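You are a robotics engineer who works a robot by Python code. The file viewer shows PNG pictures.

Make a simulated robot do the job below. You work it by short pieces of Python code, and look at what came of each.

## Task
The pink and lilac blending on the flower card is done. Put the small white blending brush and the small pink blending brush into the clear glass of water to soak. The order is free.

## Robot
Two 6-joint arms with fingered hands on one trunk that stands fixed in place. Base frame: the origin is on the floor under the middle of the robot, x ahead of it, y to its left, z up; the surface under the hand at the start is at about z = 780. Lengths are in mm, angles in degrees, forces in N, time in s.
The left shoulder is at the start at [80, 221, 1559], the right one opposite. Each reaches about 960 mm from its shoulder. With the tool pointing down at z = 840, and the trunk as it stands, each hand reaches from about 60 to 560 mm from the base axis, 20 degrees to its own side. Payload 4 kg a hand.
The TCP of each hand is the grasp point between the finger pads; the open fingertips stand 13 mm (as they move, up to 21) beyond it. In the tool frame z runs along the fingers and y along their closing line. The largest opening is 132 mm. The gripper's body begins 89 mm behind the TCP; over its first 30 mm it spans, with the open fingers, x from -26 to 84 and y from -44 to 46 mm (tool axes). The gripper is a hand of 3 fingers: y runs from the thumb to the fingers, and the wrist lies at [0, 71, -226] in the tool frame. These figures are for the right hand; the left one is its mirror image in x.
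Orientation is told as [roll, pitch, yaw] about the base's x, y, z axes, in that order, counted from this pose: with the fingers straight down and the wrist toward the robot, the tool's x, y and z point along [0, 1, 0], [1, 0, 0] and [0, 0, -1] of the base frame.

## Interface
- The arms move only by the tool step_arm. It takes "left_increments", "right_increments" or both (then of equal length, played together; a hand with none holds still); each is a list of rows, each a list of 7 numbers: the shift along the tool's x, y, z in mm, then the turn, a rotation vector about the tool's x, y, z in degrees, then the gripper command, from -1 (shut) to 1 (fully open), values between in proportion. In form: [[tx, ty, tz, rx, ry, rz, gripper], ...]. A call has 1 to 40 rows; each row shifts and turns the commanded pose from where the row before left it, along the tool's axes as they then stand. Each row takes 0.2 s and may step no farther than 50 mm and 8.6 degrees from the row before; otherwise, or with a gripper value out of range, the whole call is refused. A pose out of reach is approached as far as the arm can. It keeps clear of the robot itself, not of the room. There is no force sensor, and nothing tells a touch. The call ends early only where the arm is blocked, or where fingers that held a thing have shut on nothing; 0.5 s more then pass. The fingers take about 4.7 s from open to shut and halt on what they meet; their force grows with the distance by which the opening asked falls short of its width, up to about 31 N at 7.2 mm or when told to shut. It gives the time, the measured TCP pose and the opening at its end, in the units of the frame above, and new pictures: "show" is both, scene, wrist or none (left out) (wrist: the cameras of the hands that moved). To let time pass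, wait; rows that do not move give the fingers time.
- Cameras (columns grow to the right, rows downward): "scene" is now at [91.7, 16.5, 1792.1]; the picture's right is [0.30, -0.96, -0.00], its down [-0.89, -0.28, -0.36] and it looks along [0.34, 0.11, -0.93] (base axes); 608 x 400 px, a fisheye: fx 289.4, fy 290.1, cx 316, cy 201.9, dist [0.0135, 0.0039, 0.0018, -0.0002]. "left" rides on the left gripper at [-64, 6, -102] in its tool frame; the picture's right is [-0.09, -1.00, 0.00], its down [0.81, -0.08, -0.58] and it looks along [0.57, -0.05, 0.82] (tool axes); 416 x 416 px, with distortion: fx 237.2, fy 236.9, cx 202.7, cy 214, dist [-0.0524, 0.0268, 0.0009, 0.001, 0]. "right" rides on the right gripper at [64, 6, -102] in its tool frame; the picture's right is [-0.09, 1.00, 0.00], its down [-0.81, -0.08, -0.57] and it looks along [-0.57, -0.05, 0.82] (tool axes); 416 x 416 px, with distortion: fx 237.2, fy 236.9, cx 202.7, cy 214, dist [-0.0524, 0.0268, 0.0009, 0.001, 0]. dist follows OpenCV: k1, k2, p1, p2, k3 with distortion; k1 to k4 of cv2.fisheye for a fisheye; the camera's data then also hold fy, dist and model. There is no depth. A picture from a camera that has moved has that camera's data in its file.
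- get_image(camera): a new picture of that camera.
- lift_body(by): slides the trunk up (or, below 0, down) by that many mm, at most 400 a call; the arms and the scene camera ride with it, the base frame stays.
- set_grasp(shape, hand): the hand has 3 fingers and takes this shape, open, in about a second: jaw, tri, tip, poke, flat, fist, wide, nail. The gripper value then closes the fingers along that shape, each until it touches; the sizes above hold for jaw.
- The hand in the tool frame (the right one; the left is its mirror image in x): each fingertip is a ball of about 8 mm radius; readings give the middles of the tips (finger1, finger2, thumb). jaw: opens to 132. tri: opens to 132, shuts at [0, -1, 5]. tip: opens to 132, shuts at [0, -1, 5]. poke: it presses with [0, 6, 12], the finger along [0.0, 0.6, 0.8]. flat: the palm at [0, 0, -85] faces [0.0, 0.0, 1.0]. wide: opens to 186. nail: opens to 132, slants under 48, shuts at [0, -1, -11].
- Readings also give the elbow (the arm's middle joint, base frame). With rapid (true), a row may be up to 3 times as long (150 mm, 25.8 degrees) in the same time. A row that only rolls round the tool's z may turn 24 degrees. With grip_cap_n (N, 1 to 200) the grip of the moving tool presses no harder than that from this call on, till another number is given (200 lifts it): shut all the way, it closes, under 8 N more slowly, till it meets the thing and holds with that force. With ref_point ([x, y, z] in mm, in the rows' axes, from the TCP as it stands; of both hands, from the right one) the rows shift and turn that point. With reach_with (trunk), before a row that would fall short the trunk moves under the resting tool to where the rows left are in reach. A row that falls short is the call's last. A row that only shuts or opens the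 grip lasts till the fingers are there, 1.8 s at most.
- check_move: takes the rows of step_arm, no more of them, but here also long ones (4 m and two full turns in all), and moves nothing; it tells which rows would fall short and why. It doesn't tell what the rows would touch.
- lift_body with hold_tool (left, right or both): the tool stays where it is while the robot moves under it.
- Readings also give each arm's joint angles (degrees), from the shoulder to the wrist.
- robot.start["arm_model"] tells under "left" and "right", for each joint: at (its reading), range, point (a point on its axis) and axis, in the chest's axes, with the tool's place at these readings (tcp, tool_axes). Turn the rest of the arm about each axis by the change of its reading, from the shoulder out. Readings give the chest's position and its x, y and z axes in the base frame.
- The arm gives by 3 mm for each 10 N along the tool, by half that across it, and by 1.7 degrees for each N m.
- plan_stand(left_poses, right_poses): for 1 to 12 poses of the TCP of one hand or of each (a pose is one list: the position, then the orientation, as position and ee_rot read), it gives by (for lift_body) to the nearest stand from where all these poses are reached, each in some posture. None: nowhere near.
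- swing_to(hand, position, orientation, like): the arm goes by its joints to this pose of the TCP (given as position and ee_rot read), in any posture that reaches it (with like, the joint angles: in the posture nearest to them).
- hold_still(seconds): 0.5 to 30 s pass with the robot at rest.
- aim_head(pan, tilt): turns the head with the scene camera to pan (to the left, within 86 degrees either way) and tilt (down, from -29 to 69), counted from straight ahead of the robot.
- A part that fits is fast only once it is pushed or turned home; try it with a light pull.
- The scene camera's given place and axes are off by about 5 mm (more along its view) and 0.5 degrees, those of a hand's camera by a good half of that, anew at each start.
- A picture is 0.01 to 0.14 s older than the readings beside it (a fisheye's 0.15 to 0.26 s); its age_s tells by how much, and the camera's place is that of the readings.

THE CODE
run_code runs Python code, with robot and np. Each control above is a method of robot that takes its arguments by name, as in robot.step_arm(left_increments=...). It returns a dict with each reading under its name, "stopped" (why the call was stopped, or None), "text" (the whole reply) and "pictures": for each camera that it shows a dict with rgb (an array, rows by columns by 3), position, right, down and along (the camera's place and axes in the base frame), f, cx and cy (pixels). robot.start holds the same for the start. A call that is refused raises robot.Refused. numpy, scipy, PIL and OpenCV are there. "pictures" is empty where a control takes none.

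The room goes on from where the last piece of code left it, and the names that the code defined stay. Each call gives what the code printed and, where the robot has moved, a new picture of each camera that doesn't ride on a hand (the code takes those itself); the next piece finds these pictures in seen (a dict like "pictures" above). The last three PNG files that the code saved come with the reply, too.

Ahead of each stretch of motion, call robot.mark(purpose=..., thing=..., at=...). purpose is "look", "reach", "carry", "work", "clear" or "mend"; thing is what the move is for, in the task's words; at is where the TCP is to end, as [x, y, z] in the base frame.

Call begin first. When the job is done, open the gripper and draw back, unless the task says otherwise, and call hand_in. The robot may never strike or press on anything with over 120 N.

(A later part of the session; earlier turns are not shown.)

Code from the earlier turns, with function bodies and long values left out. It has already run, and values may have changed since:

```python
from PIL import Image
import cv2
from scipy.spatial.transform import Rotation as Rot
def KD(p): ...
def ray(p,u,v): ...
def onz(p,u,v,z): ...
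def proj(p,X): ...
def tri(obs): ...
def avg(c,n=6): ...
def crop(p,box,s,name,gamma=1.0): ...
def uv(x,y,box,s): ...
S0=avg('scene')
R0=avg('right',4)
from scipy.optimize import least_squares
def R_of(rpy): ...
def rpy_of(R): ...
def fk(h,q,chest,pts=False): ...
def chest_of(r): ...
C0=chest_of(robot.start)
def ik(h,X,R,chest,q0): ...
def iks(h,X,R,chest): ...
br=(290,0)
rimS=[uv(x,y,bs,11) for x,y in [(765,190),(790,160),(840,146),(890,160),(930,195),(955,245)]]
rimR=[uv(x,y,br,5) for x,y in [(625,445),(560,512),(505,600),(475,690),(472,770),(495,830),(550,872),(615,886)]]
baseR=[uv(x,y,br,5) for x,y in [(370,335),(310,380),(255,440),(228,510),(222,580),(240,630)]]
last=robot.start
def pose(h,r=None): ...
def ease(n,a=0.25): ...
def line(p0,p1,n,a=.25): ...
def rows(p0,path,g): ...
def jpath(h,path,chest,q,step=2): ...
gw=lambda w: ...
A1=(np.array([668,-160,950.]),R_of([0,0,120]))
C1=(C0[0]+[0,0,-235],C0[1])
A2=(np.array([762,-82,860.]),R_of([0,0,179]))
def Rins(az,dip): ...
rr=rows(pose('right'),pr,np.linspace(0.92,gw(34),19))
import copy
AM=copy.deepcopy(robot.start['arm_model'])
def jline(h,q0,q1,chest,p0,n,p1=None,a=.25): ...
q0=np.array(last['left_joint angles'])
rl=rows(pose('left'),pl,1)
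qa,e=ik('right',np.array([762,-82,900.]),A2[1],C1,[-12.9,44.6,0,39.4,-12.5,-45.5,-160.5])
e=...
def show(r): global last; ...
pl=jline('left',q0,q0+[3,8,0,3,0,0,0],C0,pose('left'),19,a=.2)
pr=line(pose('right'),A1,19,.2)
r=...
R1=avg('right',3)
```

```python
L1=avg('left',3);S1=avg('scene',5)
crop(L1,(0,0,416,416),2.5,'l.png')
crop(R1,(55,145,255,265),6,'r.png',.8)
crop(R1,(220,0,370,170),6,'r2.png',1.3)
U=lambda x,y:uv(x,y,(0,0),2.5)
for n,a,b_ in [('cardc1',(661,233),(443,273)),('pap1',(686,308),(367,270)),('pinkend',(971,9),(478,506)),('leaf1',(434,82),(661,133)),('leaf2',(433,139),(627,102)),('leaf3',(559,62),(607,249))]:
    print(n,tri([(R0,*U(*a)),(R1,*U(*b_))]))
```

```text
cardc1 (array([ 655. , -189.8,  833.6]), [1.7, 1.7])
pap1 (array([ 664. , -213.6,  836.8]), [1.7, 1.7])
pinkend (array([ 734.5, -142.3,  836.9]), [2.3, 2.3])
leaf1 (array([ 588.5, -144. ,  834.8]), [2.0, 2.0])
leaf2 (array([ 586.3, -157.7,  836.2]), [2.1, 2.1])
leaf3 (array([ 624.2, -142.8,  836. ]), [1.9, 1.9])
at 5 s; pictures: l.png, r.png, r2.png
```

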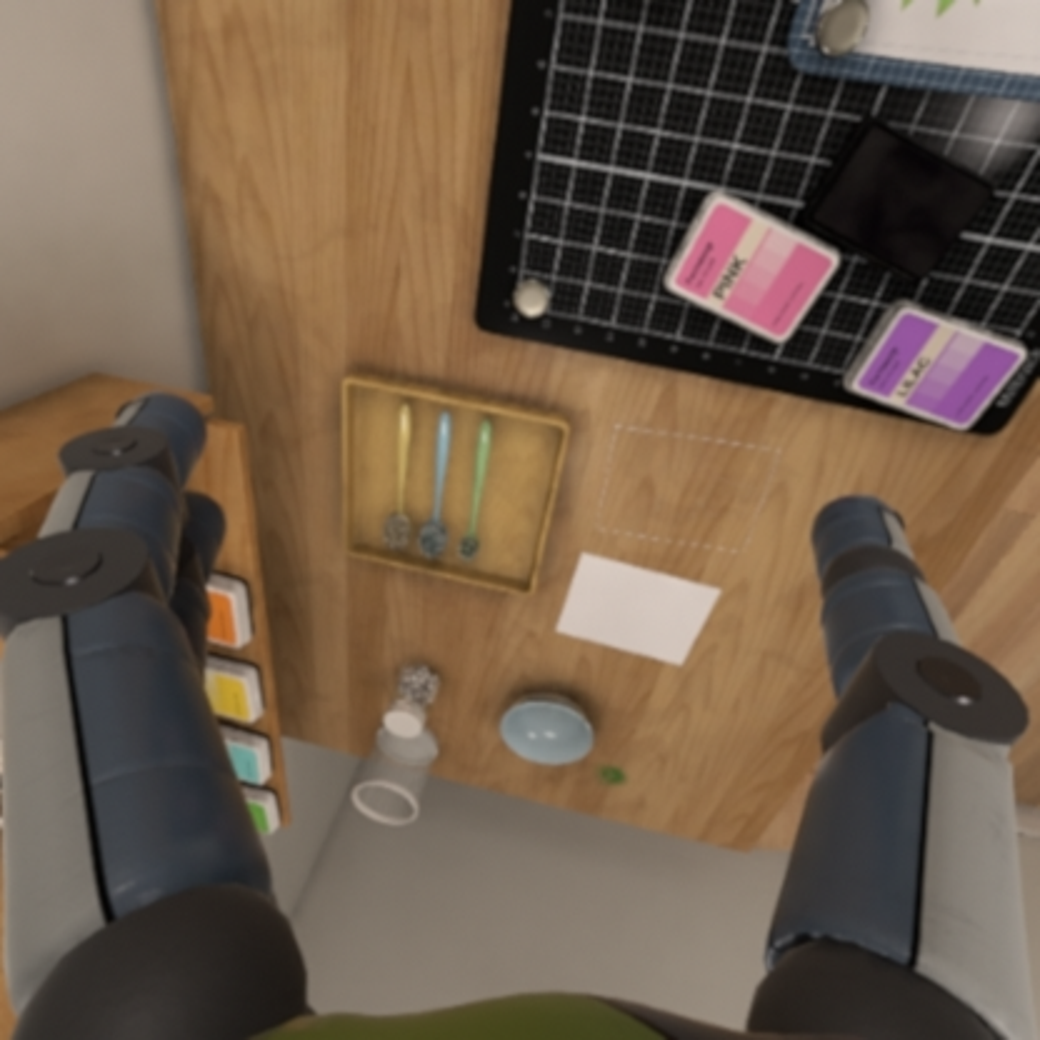

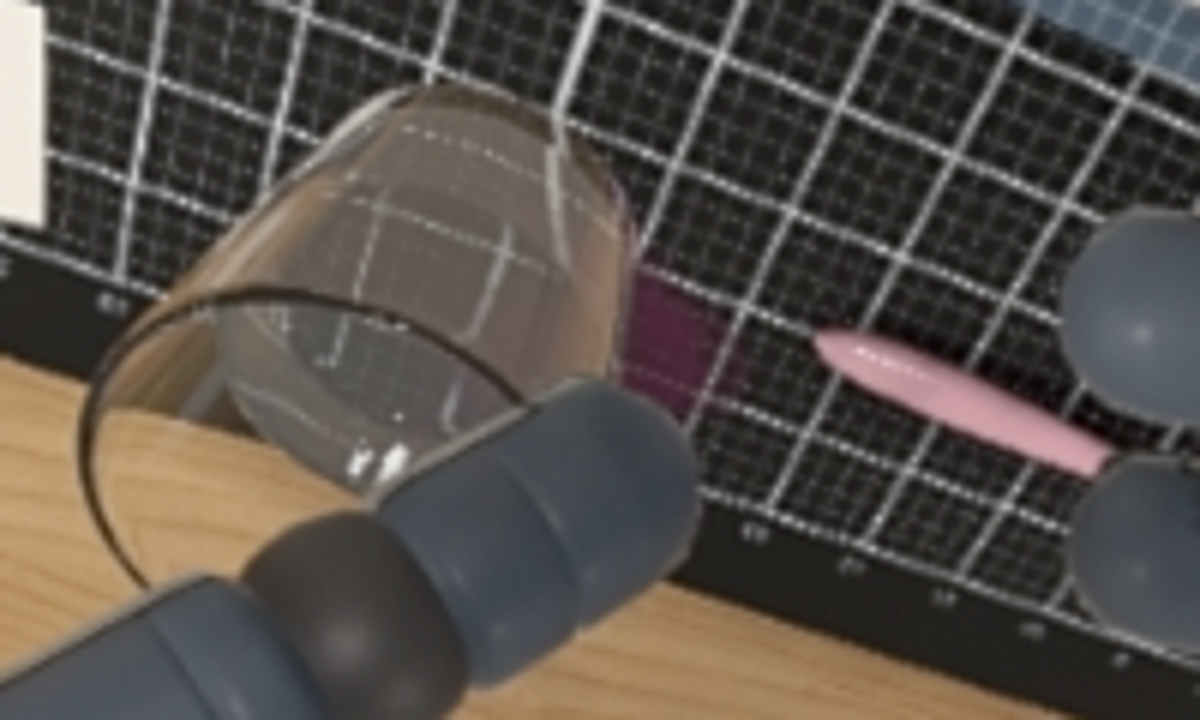

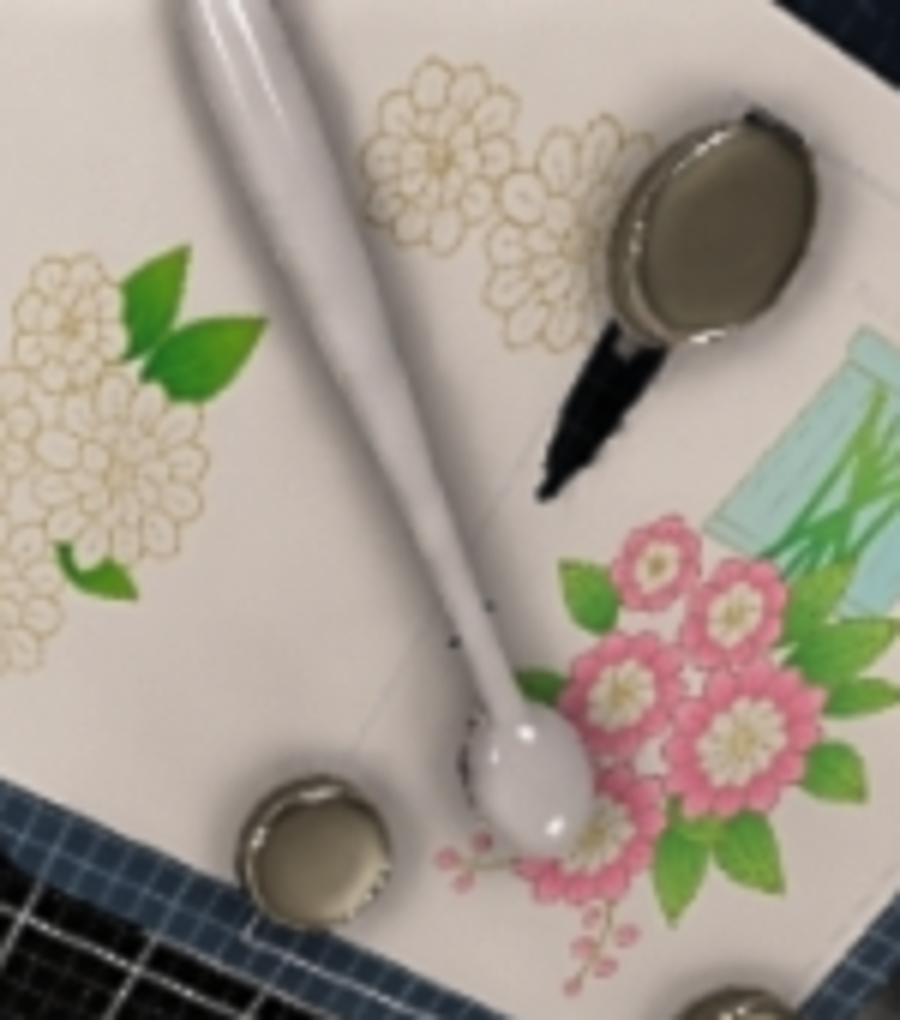

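```python
show(robot.lift_body(by=-230,hold_tool='right'))
if last['stopped'] is None:
    A2=(np.array([761,-82,862.]),R_of([0,0,179]))
    pr=line(pose('right'),A2,10,.25)
    rr=rows(pose('right'),pr,gw(26))
    t=robot.check_move(right_increments=rr)['text'];print(t)
    if t.startswith('every'):
        show(robot.step_arm(right_increments=rr,show='none'))
        R2=avg('right',3);R2['tcp']=pose('right');R2['tips']=last['right_fingertips']
        crop(R2,(0,0,416,416),2.5,'r.png')
```

```text
stopped: None clock 9.6
right_position [666.9, -159.8, 951.2]
right_ee_rot [0.1, 0.2, 120.1]
right_grip_width 30.4
right_fingertips [[11.6, 23.0, -10.9], [-12.3, 22.4, -10.8], [-0.9, -23.4, -12.1]]
right_joint angles [-12.5, 34.6, 0.0, 85.4, -39.0, -102.1, -122.2]
left_position [753.6, 161.1, 928.2]
chest position [5.4, 0.6, 1329.2]
every row is in reach
right fingertips at the last pose, as now bent (base frame): [[736.0, -94.0, 874.0], [737.0, -70.0, 874.0], [784.0, -83.0, 875.0]]
stopped: None clock 12.7
right_position [759.5, -83.1, 862.3]
right_ee_rot [-0.2, 0.3, 179.1]
right_grip_width 25.6
right_fingertips [[12.0, 20.1, -11.6], [-11.8, 20.2, -10.6], [-0.6, -22.3, -12.0]]
right_joint angles [-12.8, 41.2, 0.0, 58.4, -10.2, -60.4, -164.3]
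left_position [754.0, 161.1, 928.1]
chest position [5.6, 0.7, 1329.3]
at 13 s; pictures: scene, r.png
```

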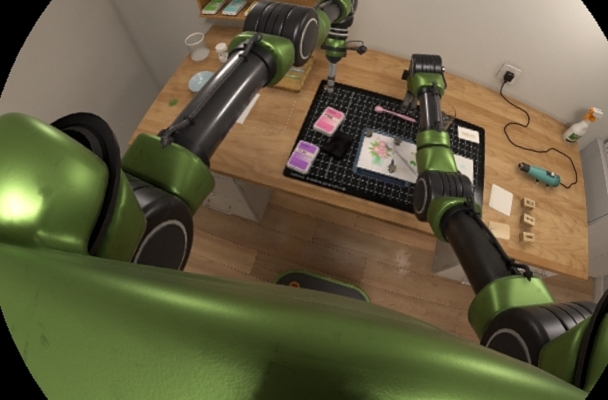

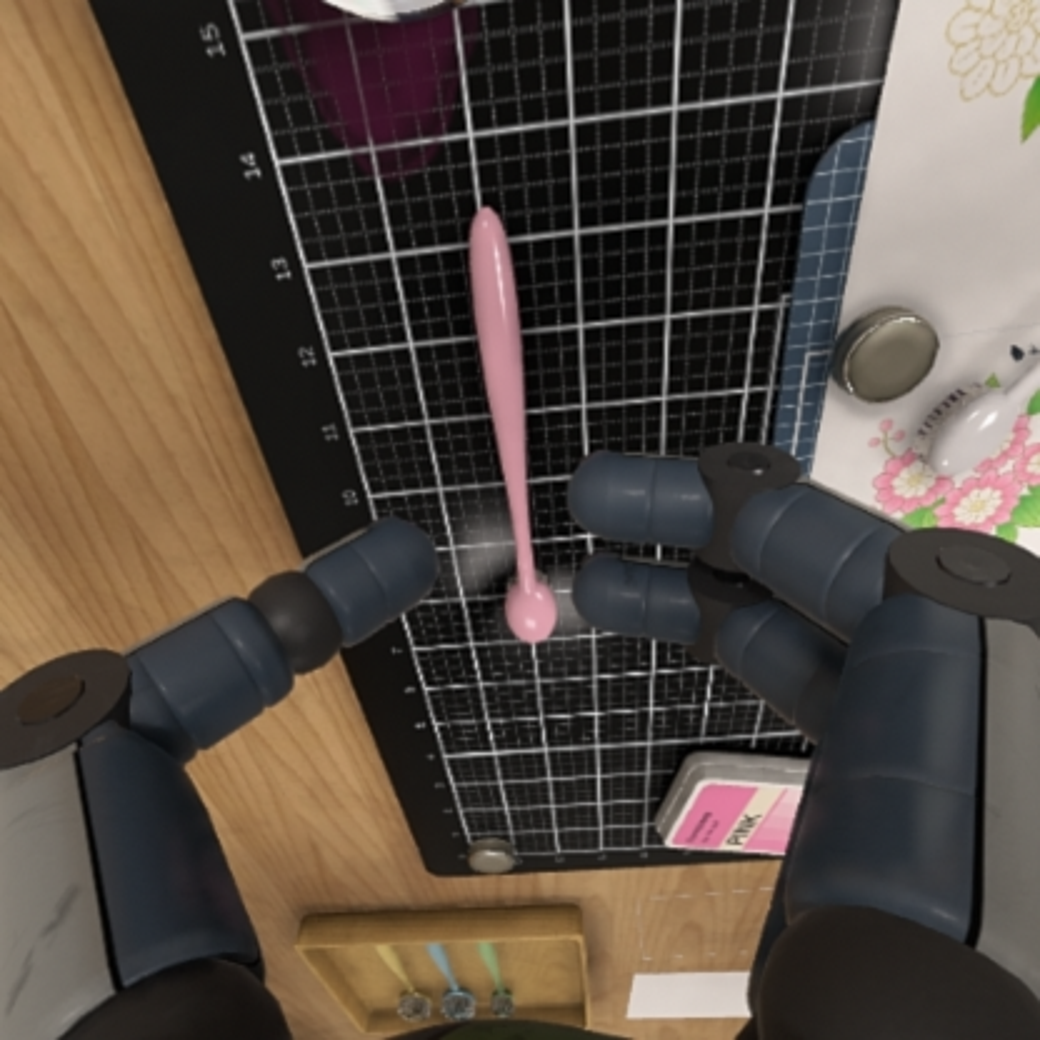

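```python
def corr(p,c):
    q=dict(p);Rc=np.stack([p['right'],p['down'],p['along']],1)
    Rn=Rc@Rot.from_rotvec(np.radians(c[3:6])).as_matrix()
    q['position']=p['position']+Rc@c[:3];q['right'],q['down'],q['along']=Rn.T;return q
def gridpt(m,i,j):
    a=np.radians(m[3]);dx=(np.asarray(j)-9)*m[4];dy=-(np.asarray(i)-14)*m[4]
    return np.stack([m[0]+dx*np.cos(a)-dy*np.sin(a),m[1]+dx*np.sin(a)+dy*np.cos(a),m[2]+0*dx],-1)
man={0:[(14,9,152,186),(14,10,301,168),(14,11,450,148),(15,9,126,350),(15,10,266,337),(16,9,104,497),(17,9,85,625),(18,9,70,740)],
1:[(16,9,592,5),(15,9,722,55),(15,10,678,168),(14,9,843,107),(14,10,792,212),(14,11,745,305),(13,9,957,158),(13,10,903,255),(12,9,1067,205),(12,10,1013,295)],
2:[(15,13,242,37),(14,13,277,162),(12,13,331,355),(10,13,371,495),(14,10,573,122),(11,10,585,404),(14,8,781,96),(11,8,748,390),(13,9,672,221)]}
O={0:[(i,j,*uv(x,y,br,5)) for i,j,x,y in man[0]]+[(16,0,*U(169,310)),(23,0,*U(292,617))],1:[(i,j,*uv(x,y,(55,145),6)) for i,j,x,y in man[1]],2:[(i,j,*U(x,y)) for i,j,x,y in man[2]]}
V={0:R0,1:R1,2:R2}
def bundle(O,sig=.5):
    ks=list(O)
    def cams(v): return {k:corr(corr(V[k],v[5:11]),v[11+6*n:17+6*n]) for n,k in enumerate(ks)}
    def f(v):
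        cs=cams(v);e=[]
        for k in ks:
            o=np.array(O[k]);e.append(((proj(cs[k],gridpt(v[:5],o[:,0],o[:,1]))-o[:,2:])/sig).ravel())
        e.append(v[5:11]/[3,3,4,.3,.3,.3]);e.append(v[11:]/np.tile([.4,.4,.4,.1,.1,.1],len(ks)))
        return np.concatenate(e)
    s=least_squares(f,np.r_[711,-155,786,0,25.4,np.zeros(6+6*len(ks))],loss='soft_l1')
    sd=np.sqrt(np.diag(np.linalg.inv(s.jac.T@s.jac)))
    print('mat',s.x[:5].round(2).tolist(),sd[:5].round(2).tolist(),'cam',s.x[5:11].round(2).tolist(),sd[5:11].round(2).tolist(),'rms',np.sqrt(np.mean(s.fun**2))*sig)
    return s.x,cams(s.x)
def detect(p,m):
    g=p['rgb'].astype(np.float32).mean(2);out=[]
    t=np.linspace(-.4,.4,81);I,J=np.meshgrid(t,t,indexing='ij')
    for i in range(1,23):
        for j in range(1,13):
            X=gridpt(m,i,j);d=X-p['position']
            if d@p['along']<0.6*np.linalg.norm(d) or np.linalg.norm(d)>370: continue
            q=proj(p,gridpt(m,i+I.ravel(),j+J.ravel())).astype(np.float32)
            if q.min()<1 or q.max()>414: continue
            w=cv2.remap(g,q[:,0].reshape(81,81),q[:,1].reshape(81,81),cv2.INTER_CUBIC)
            if np.median(w)>70: continue
            a=np.percentile(w,25,axis=1);b=np.percentile(w,25,axis=0);res=[]
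            for s in (a,b):
                k=25+np.argmax(s[25:56]);
                if s[k]-np.median(s)<45: break
                ww=np.clip(s[k-8:k+9]-(np.median(s)+s[k])/2,0,None);res.append((ww@t[k-8:k+9])/ww.sum())
            if len(res)==2: out.append((i,j,*proj(p,gridpt(m,i+res[0],j+res[1]))[0]))
    return out
v,CS=bundle(O)
for it in range(2):
    O={k:detect(CS[k],v[:5]) for k in V};print({k:len(O[k]) for k in O})
    v,CS=bundle(O,.25)
print(v[11:].reshape(-1,6).round(2).tolist())
def tipov(p,c,name,box=(120,150,320,290),s=6):
    im=np.array(crop(p,box,s,name,.7));X,R=p['tcp']
    for pp,col in ((p,(255,0,0)),(corr(p,c),(0,255,0))):
        for t in p['tips']:
            C=X+R@np.array(t);d=C-pp['position'];d/=np.linalg.norm(d);e1=np.cross(d,[0,0,1.]);e1/=np.linalg.norm(e1);e2=np.cross(d,e1)
            a=np.linspace(0,2*np.pi,60);q=proj(pp,C+8.3*(np.outer(np.cos(a),e1)+np.outer(np.sin(a),e2)))
            for x,y in (q-box[:2]+.5)*s-.5: cv2.circle(im,(int(round(x)),int(round(y))),1,col,-1)
    Image.fromarray(im).save(name)
tipov(R2,v[5:11],'t.png')
crop(R2,(160,70,250,270),6,'r.png')
```

```text
mat [711.68, -151.61, 784.18, -0.06, 25.93] [0.63, 0.59, 5.4, 0.34, 0.23] cam [-1.89, -2.46, -2.95, 0.04, 0.1, 0.23] [1.33, 3.02, 4.23, 0.21, 0.24, 0.32] rms 2.892802444059185
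{0: 36, 1: 38, 2: 41}
mat [710.87, -151.85, 787.11, -0.18, 25.4] [0.45, 0.44, 4.94, 0.28, 0.16] cam [0.79, -2.18, -2.58, 0.16, -0.23, 0.13] [0.55, 2.75, 3.91, 0.08, 0.17, 0.23] rms 0.2486057055494692
{0: 36, 1: 38, 2: 42}
mat [710.86, -151.86, 787.12, -0.18, 25.4] [0.45, 0.45, 4.95, 0.28, 0.16] cam [0.77, -2.19, -2.59, 0.16, -0.23, 0.13] [0.55, 2.76, 3.91, 0.08, 0.17, 0.23] rms 0.2482591165470371
[[0.09, -0.33, 0.27, -0.02, -0.03, 0.04], [-0.22, 0.16, -0.81, 0.01, -0.02, -0.05], [0.12, 0.08, 0.12, 0.02, 0.02, 0.02]]
at 13 s; pictures: t.png, r.png
```

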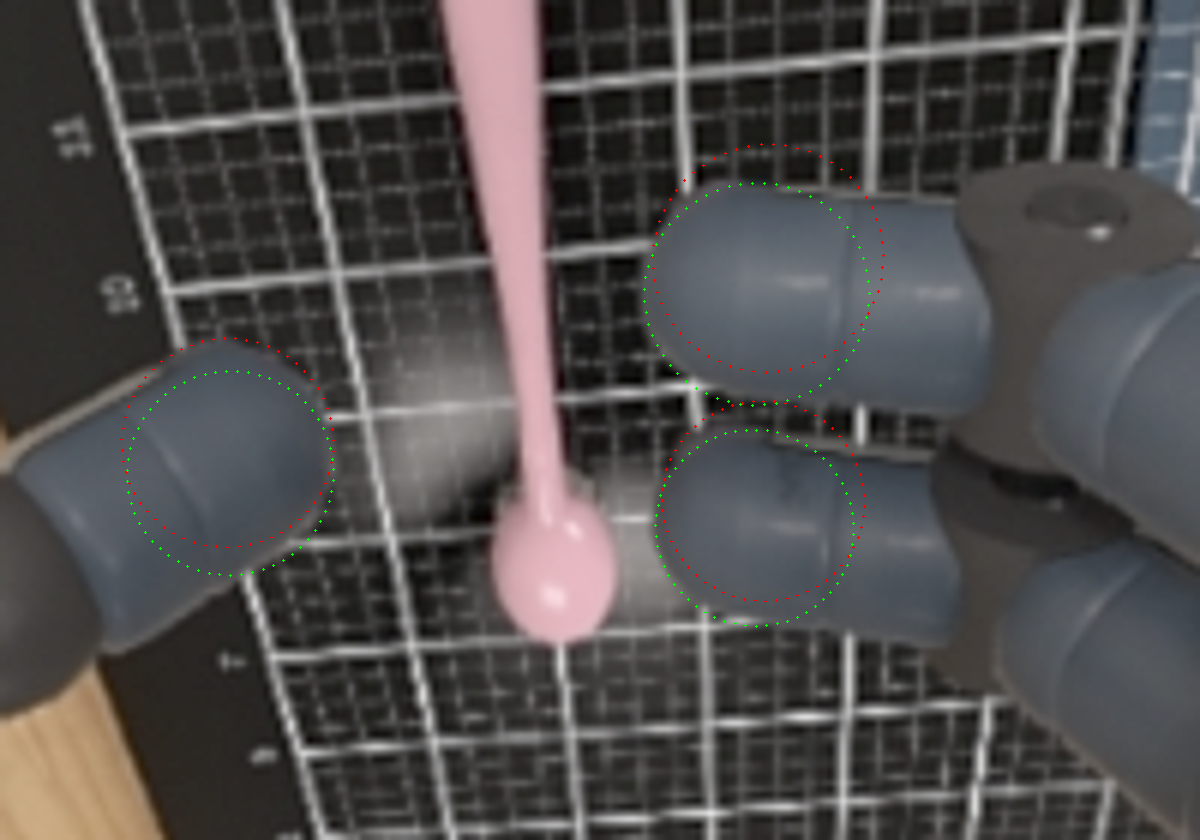

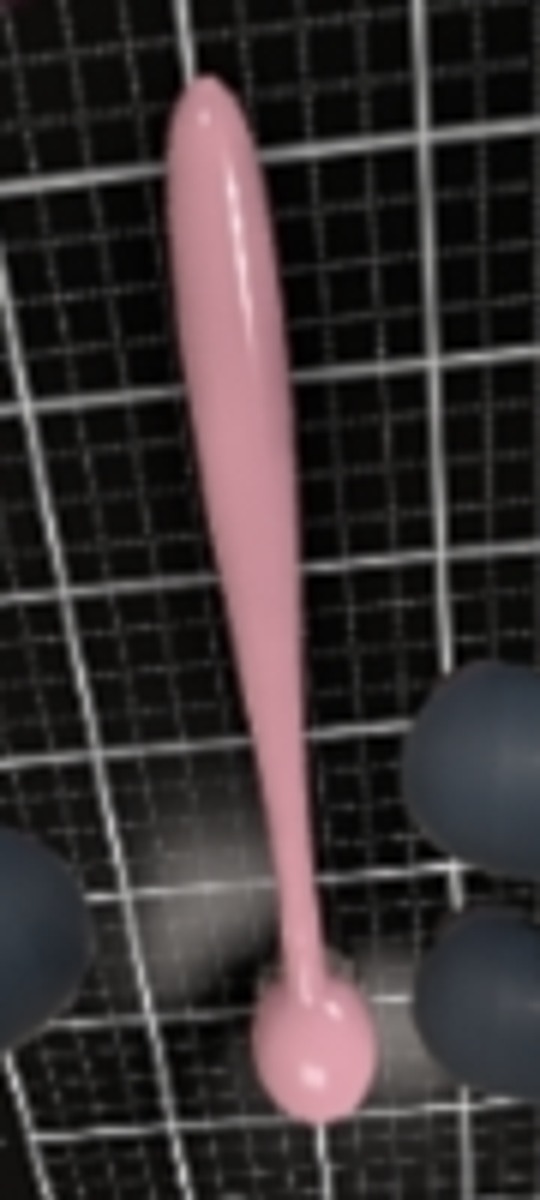

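```python
c0,c1,c2=CS[0],CS[1],CS[2]
print('pinkend',tri([(c0,*uv(493,22,br,5)),(c1,*uv(815,340,(55,145),6)),(c2,*uv(206,75,(160,70),6))]))
a=R2['rgb'].astype(float);pk=a[...,0]-a[...,1]
for vv in range(86,258,8):
    seg=pk[vv,180:230];w=np.clip(seg/np.percentile(seg[seg>20],40),0,1) if (seg>20).any() else seg*0
    ii=np.where(w>.5)[0];u0,u1=180+ii[0]-.5,180+ii[-1]+.5
    y=onz(c2,(u0+u1)/2,vv,795)[1];z=791+(y+135)/140*13
    p0,p1=onz(c2,u0,vv,z),onz(c2,u1,vv,z);print(vv,(p0+p1)/2,round(np.linalg.norm(p0-p1),1))
rim1=[uv(x,y,(55,145),6) for x,y in [(145,585),(105,525),(86,450),(100,375),(150,322),(220,298),(290,293),(370,308),(450,345),(520,398)]]
for z in [870,880,890,900]:
    o=[]
    for cc,rm in ((c0,rimR),(c1,rim1),(S0,rimS)):
        pp=np.array([onz(cc,u,v_,z) for u,v_ in rm]);s=least_squares(lambda c:np.hypot(pp[:,0]-c[0],pp[:,1]-c[1])-c[2],[770,-200,40]);o.append(s.x)
    print(z,o)
pp=np.array([onz(c0,u,v_,788) for u,v_ in baseR[:-1]]+[onz(c1,*uv(x,y,(55,145),6),788) for x,y in [(440,84),(500,92),(560,125),(610,178),(635,235)]]+[onz(c2,*U(x,y),788) for x,y in [(325,3),(360,18),(400,22),(440,12),(465,2)]])
print(pp);s=least_squares(lambda c:np.hypot(pp[:,0]-c[0],pp[:,1]-c[1])-c[2],[770,-200,40]);print('base',s.x,s.fun)
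b2=(220,0)
print('leaf3',tri([(c0,*U(559,62)),(c1,*uv(137,601,b2,6)),(c2,*U(1024,141))]))
print('magnet',tri([(c1,*uv(322,860,b2,6)),(c2,*U(891,356))]))
print('bud',tri([(c1,*uv(447,856,b2,6)),(c2,*U(886,425))]))
print('whitehead',tri([(c1,*uv(532,782,b2,6)),(c2,*U(969,432))]))
crop(R2,(300,0,416,220),5,'r.png',1.2)
S2=avg('scene',5);crop(S2,(340,50,490,190),7,'s.png',.7)
```

```text
pinkend (array([ 759.7, -136.2,  792.7]), [0.3, 0.1, 0.2])
86 [ 759.7 -133.5  791.1] 6.6
94 [ 760.3 -128.8  791.5] 9.3
102 [ 760.3 -123.9  792. ] 10.8
110 [ 760.2 -118.8  792.5] 12.3
118 [ 760.2 -113.6  792.9] 12.5
126 [ 760.1 -108.2  793.5] 12.7
134 [ 760.4 -102.7  794. ] 12.2
142 [760.4 -97.  794.5] 12.3
150 [760.4 -91.2 795.1] 11.1
158 [760.3 -85.1 795.7] 11.2
166 [760.3 -78.9 796.3] 9.9
174 [760.6 -72.5 796.9] 9.3
182 [760.1 -65.8 797.5] 8.7
190 [760.5 -59.  798.2] 8.0
198 [760.4 -51.9 798.9] 6.5
206 [760.4 -44.5 799.7] 6.6
214 [760.3 -36.9 800.5] 6.8
222 [760.3 -29.  801.3] 6.9
230 [760.2 -20.8 802.1] 7.0
238 [759.7 -12.2 803. ] 17.0
246 [760.1  -3.3 804. ] 18.3
254 [760.9   5.8 805. ] 13.1
870 [array([ 778.9, -213.2,   42. ]), array([ 777.3, -211.5,   40.9]), array([ 778.1, -207. ,   37.2])]
880 [array([ 769.1, -209.8,   39.6]), array([ 767.9, -210.2,   38.7]), array([ 770.6, -204.6,   36.8])]
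890 [array([ 759.4, -206.4,   37.2]), array([ 758.5, -208.9,   36.5]), array([ 763.2, -202.2,   36.4])]
900 [array([ 749.6, -203. ,   34.8]), array([ 749. , -207.6,   34.2]), array([ 755.8, -199.8,   36. ])]
[[ 755.9 -178.8  788. ]
 [ 746.6 -185.3  788. ]
 [ 738.5 -194.9  788. ]
 [ 735.9 -207.4  788. ]
 [ 737.5 -221.1  788. ]
 [ 738.7 -225.6  788. ]
 [ 735.4 -214.3  788. ]
 [ 737.2 -201.3  788. ]
 [ 744.2 -188.5  788. ]
 [ 754.5 -179.6  788. ]
 [ 790.8 -180.7  788. ]
 [ 783.5 -177.2  788. ]
 [ 774.5 -175.4  788. ]
 [ 765.1 -176.1  788. ]
 [ 759.1 -177.1  788. ]]
base [ 771.5 -211.1   35.9] [-0.1 -0.1  0.9 -0.1 -0.4  0.   0.4 -0.2 -0.4 -0.1  0.1  0.1 -0.1 -0.3
  0.3]
leaf3 (array([ 626.4, -135.6,  791.8]), [0.2, 0.1, 0.1])
magnet (array([649.5, -85.9, 799.2]), [0.8, 0.8])
bud (array([640.4, -60.6, 790.6]), [0.1, 0.1])
whitehead (array([621.7, -61.2, 802.1]), [0.3, 0.3])
at 13 s; pictures: r.png, s.png
```

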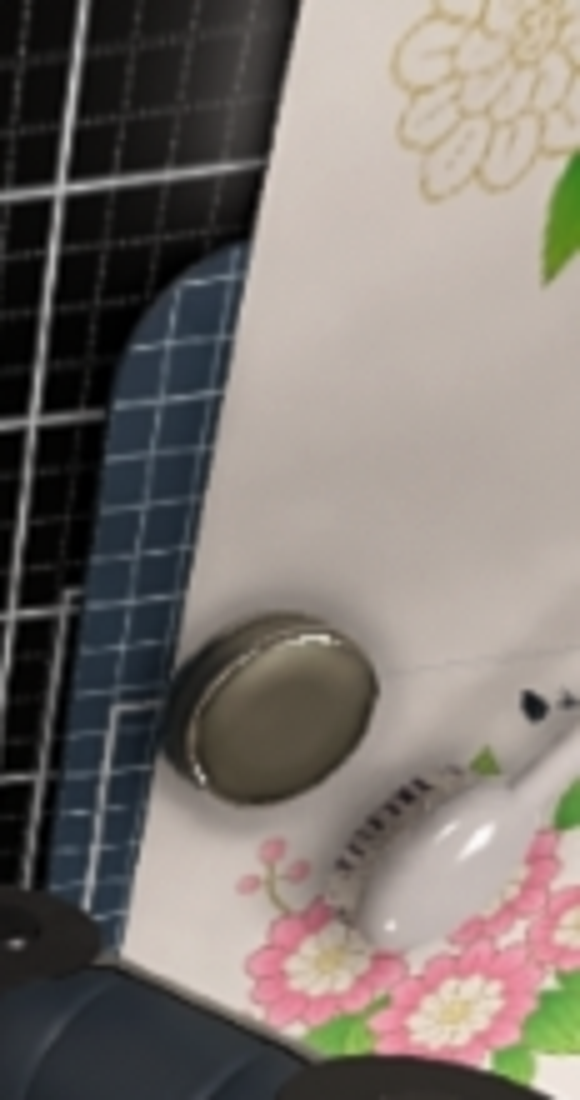

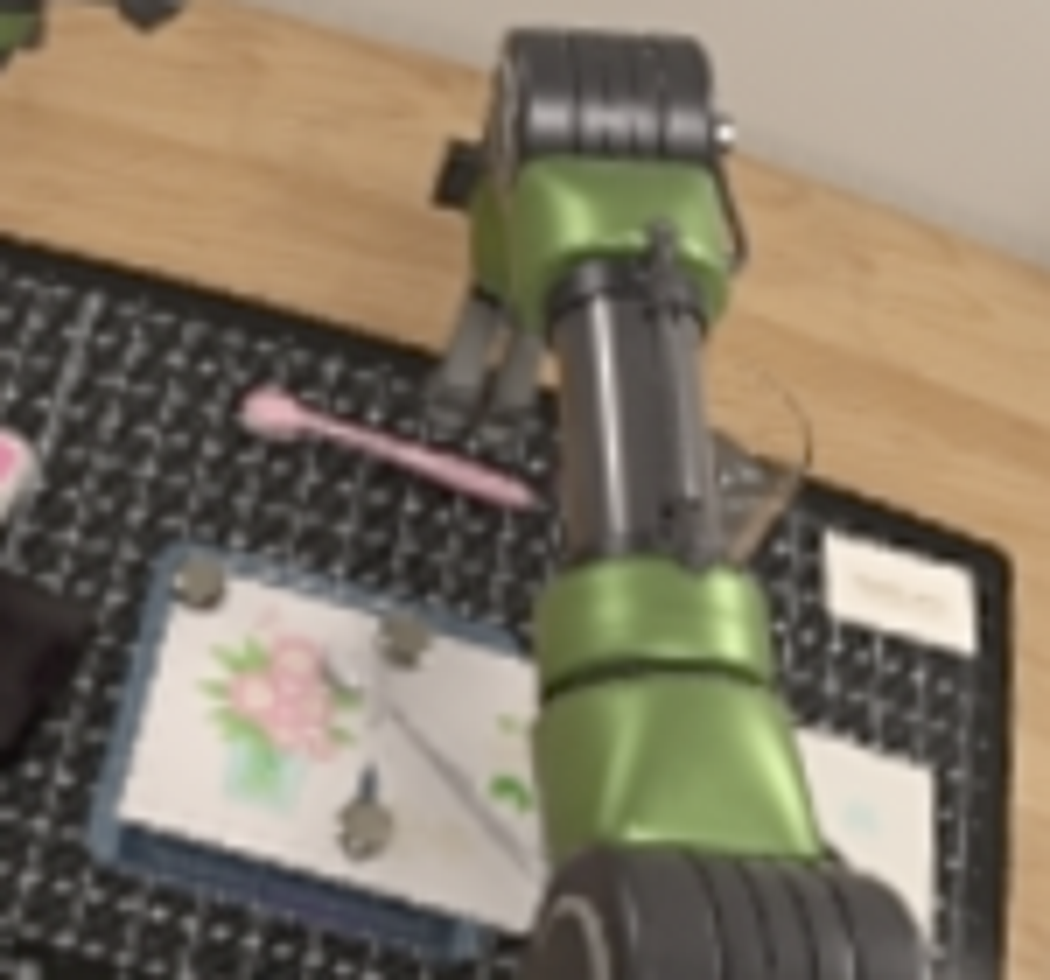

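```python
def snap(k,n=3):
    p=avg('right',n);p['tcp']=pose('right');p['tips']=last['right_fingertips'];V[k]=p;return p
def locate(p,m=None):
    m=v[:5];c=corr(p,v[5:11]);d=np.zeros(6)
    for it in range(2):
        o=np.array(detect(corr(c,d),m))
        if len(o)<6: print('few grid pts',len(o));return c
        s=least_squares(lambda d:np.r_[((proj(corr(c,d),gridpt(m,o[:,0],o[:,1]))-o[:,2:])/.25).ravel(),d/[2,2,2,.5,.5,.5]],d,loss='soft_l1');d=s.x
    cc=corr(c,d);print('grid pts',len(o),'cam shift',cc['position']-c['position'],d[3:].round(2).tolist(),'cam',cc['position']);return cc
Rp=Rot.from_euler('x',-6,degrees=True).as_matrix()@R_of([0,0,180])
Gp=np.array([760.3,-93,796.6])-Rp@[0,-1,-11]
print(Gp)
robot.mark(purpose='reach',thing='small pink blending brush',at=Gp.tolist())
pr=line(pose('right'),(Gp+[0,0,6],Rp),7,.35)
rr=rows(pose('right'),pr,gw(26))
t=robot.check_move(right_increments=rr)['text'];print(t)
if t.startswith('every'):
    show(robot.step_arm(right_increments=rr,show='none'))
    R3=snap(3);c3=locate(R3);crop(R3,(0,0,416,416),2.5,'r.png')
```

```text
[759.3 -94.1 785.7]
every row is in reach
right fingertips at the last pose, as now bent (base frame): [[739.0, -105.0, 805.0], [739.0, -81.0, 802.0], [781.0, -93.0, 804.0]]
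stopped: None clock 14.6
right_position [759.3, -95.4, 792.5]
right_ee_rot [6.1, -0.3, -180.0]
right_grip_width 25.6
right_fingertips [[12.0, 20.1, -11.6], [-11.8, 20.2, -10.6], [-0.6, -22.3, -12.0]]
right_joint angles [-13.9, 43.3, 0.0, 42.5, -18.0, -48.9, -161.0]
left_position [754.0, 161.2, 928.0]
chest position [5.7, 0.7, 1329.3]
grid pts 39 cam shift [ 0.4 -1.   0.6] [-0.09, -0.03, -0.02] cam [ 752.7 -151.2  900.8]
at 15 s; pictures: scene, r.png
```

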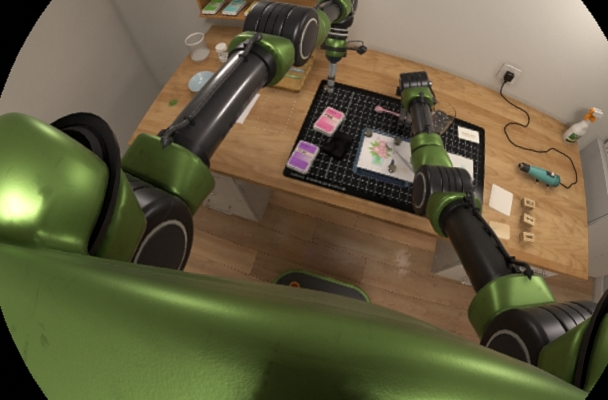

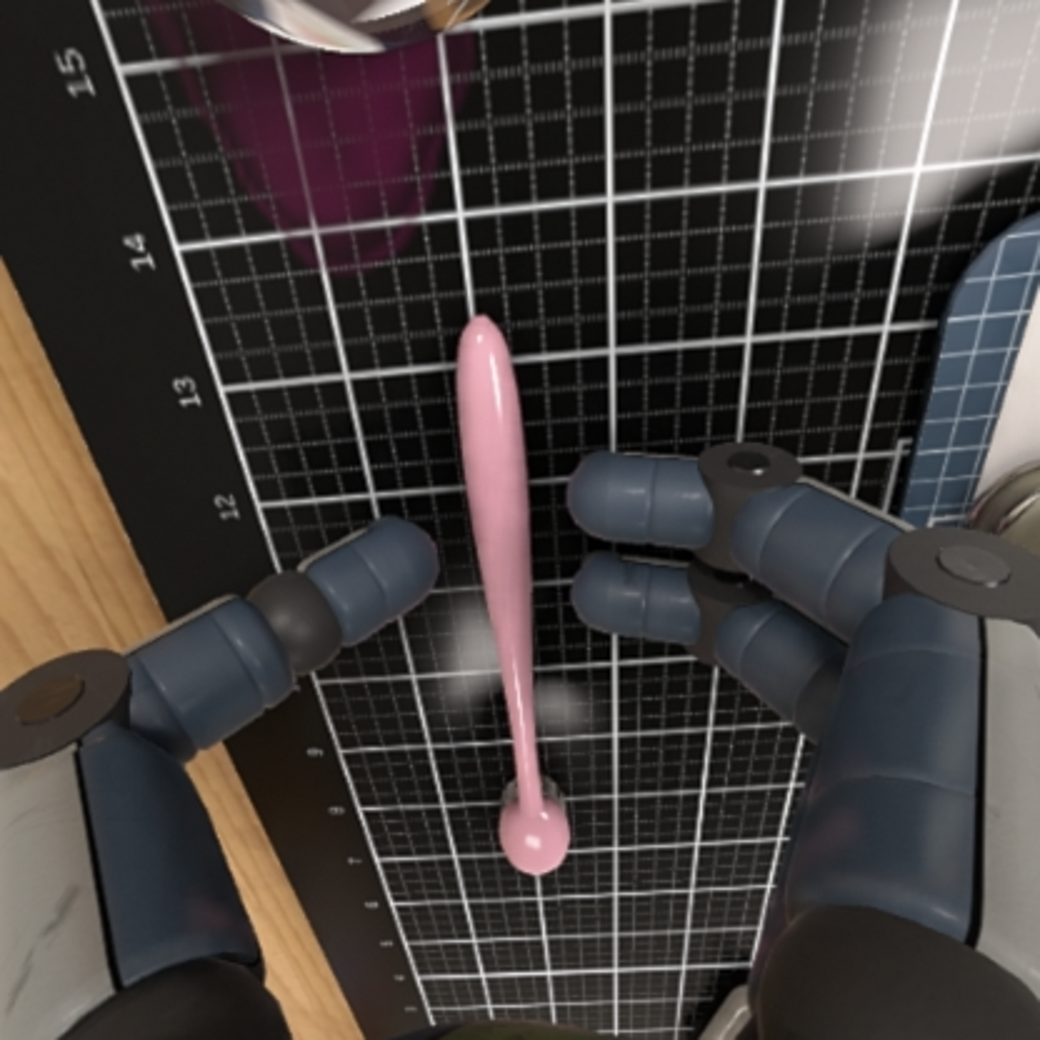

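```python
print('head',tri([(c2,*U(531,610)),(c3,*U(535,836))]),'tip',tri([(c2,*U(532,642)),(c3,*U(537,875))]),'end',tri([(c0,*uv(493,22,br,5)),(c1,*uv(815,340,(55,145),6)),(c3,*U(481,315))]))
X,R=pose('right')
show(robot.step_arm(right_increments=rows((X,R),line((X,R),(X+[0,2.5,-7.6],R),2),gw(26)),show='none'))
r=robot.step_arm(right_increments=[[0,0,0,0,0,0,-1]],grip_cap_n=5,show='none');show(r);print(r['text'])
R4=snap(4);c4=locate(R4);crop(R4,(0,0,416,416),2.5,'r.png')
```

```text
head (array([760.3,  -3.9, 801.5]), [0.0, 0.0]) tip (array([761.1,  10.2, 803.8]), [0.2, 0.2]) end (array([ 759.6, -136.2,  792.9]), [0.3, 0.1, 0.2])
stopped: None clock 15.3
right_position [759.7, -92.1, 785.5]
right_ee_rot [6.0, -0.1, 179.8]
right_grip_width 25.5
right_fingertips [[12.0, 20.1, -11.6], [-11.8, 20.2, -10.6], [-0.6, -22.3, -12.0]]
right_joint angles [-14.1, 44.1, 0.0, 40.1, -18.7, -47.2, -159.8]
left_position [753.7, 161.0, 928.4]
chest position [5.1, 0.7, 1329.4]
stopped: None clock 16.9
right_position [759.8, -91.0, 785.1]
right_ee_rot [6.0, -0.2, 179.9]
right_grip_width 6.3
right_fingertips [[12.4, 11.0, -10.8], [-12.1, 11.7, -10.7], [0.4, -11.7, -13.5]]
right_joint angles [-14.2, 44.1, 0.0, 40.0, -18.7, -47.2, -159.8]
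left_position [753.2, 160.7, 927.0]
chest position [5.4, 0.8, 1329.2]
clock: 16.9
left_position: [753.2, 160.7, 927.0]
left_ee_rot: [-1.1, -10.5, 3.2]
left_grip_width: 131.9
left_shape: jaw
left_fingertips: [[-11.8, 74.4, 4.4], [12.1, 73.8, 5.5], [0.2, -75.5, 3.8]]
left_joint angles: [-4.4, 75.7, 0.0, 2.6, 4.8, -107.2, 7.3]
left_elbow: [453.2, 193.0, 1274.1]
right_position: [759.8, -91.0, 785.1]
right_ee_rot: [6.0, -0.2, 179.9]
right_grip_width: 6.3
right_shape: nail
right_fingertips: [[12.4, 11.0, -10.8], [-12.1, 11.7, -10.7], [0.4, -11.7, -13.5]]
right_joint angles: [-14.2, 44.1, 0.0, 40.0, -18.7, -47.2, -159.8]
right_elbow: [356.9, -150.8, 1084.2]
right joints allow a turn about the tool's z of: [30.0, 0.0]
trunk travel left (down, up): [-581.0, 259.0]
chest position: [5.4, 0.8, 1329.2]
chest axes: [[1.0, 0.0, -0.004], [0.0, 1.0, -0.0003], [0.004, 0.0003, 1.0]]
head pan, tilt: [17.2, 68.8]
grid pts 37 cam shift [-0.1  0.1  1. ] [0.01, -0.16, 0.02] cam [ 753.  -148.   894.1]
at 17 s; pictures: scene, r.png
```

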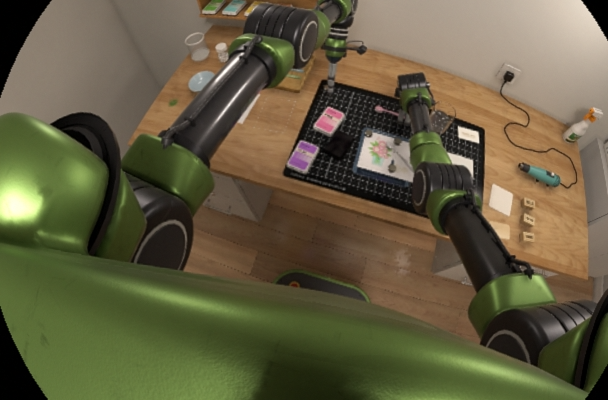

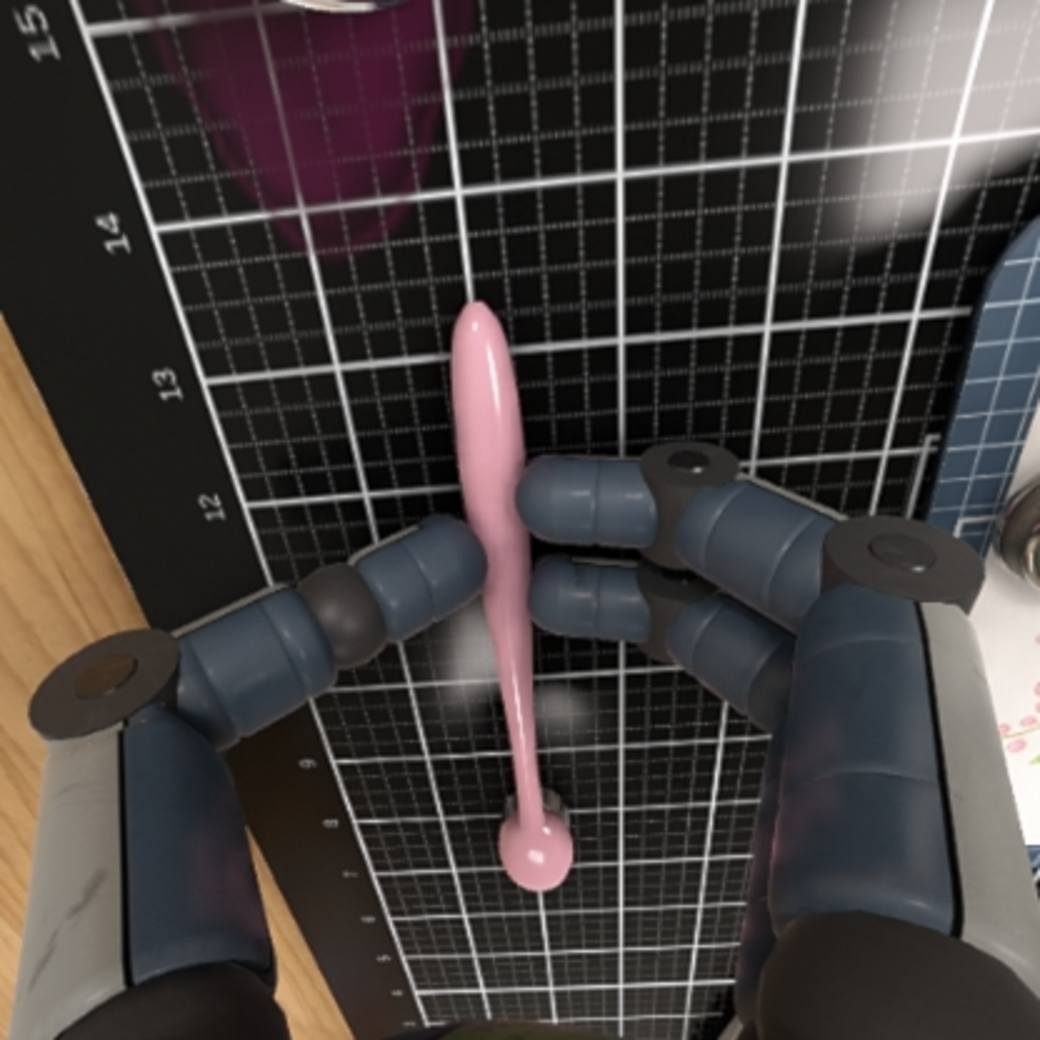

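```python
robot.mark(purpose='carry',thing='small pink blending brush',at=[790,-205,903])
X,R=pose('right')
pr=[(X+[0,0,dz],R) for dz in np.cumsum([5,8,8,12,17,20,17,10])]
show(robot.step_arm(right_increments=rows((X,R),pr,-1),show='none'))
R5=snap(5);c5=locate(R5);crop(R5,(0,0,416,416),2.5,'r.png')
S3=avg('scene',4);crop(S3,(340,30,490,170),7,'s.png',.7)
```

```text
stopped: None clock 19.1
right_position [759.1, -90.8, 883.5]
right_ee_rot [6.2, -0.3, -180.0]
right_grip_width 5.8
right_fingertips [[11.4, 10.0, -10.8], [-12.1, 11.7, -10.7], [0.2, -11.5, -12.3]]
right_joint angles [-14.2, 42.5, 0.0, 59.3, -15.2, -64.2, -166.1]
left_position [753.4, 160.7, 927.0]
chest position [5.6, 0.8, 1329.3]
grid pts 35 cam shift [-1.3  0.5  0.6] [0.04, -0.02, 0.02] cam [ 752.7 -148.   991.6]
at 19 s; pictures: scene, r.png, s.png
```

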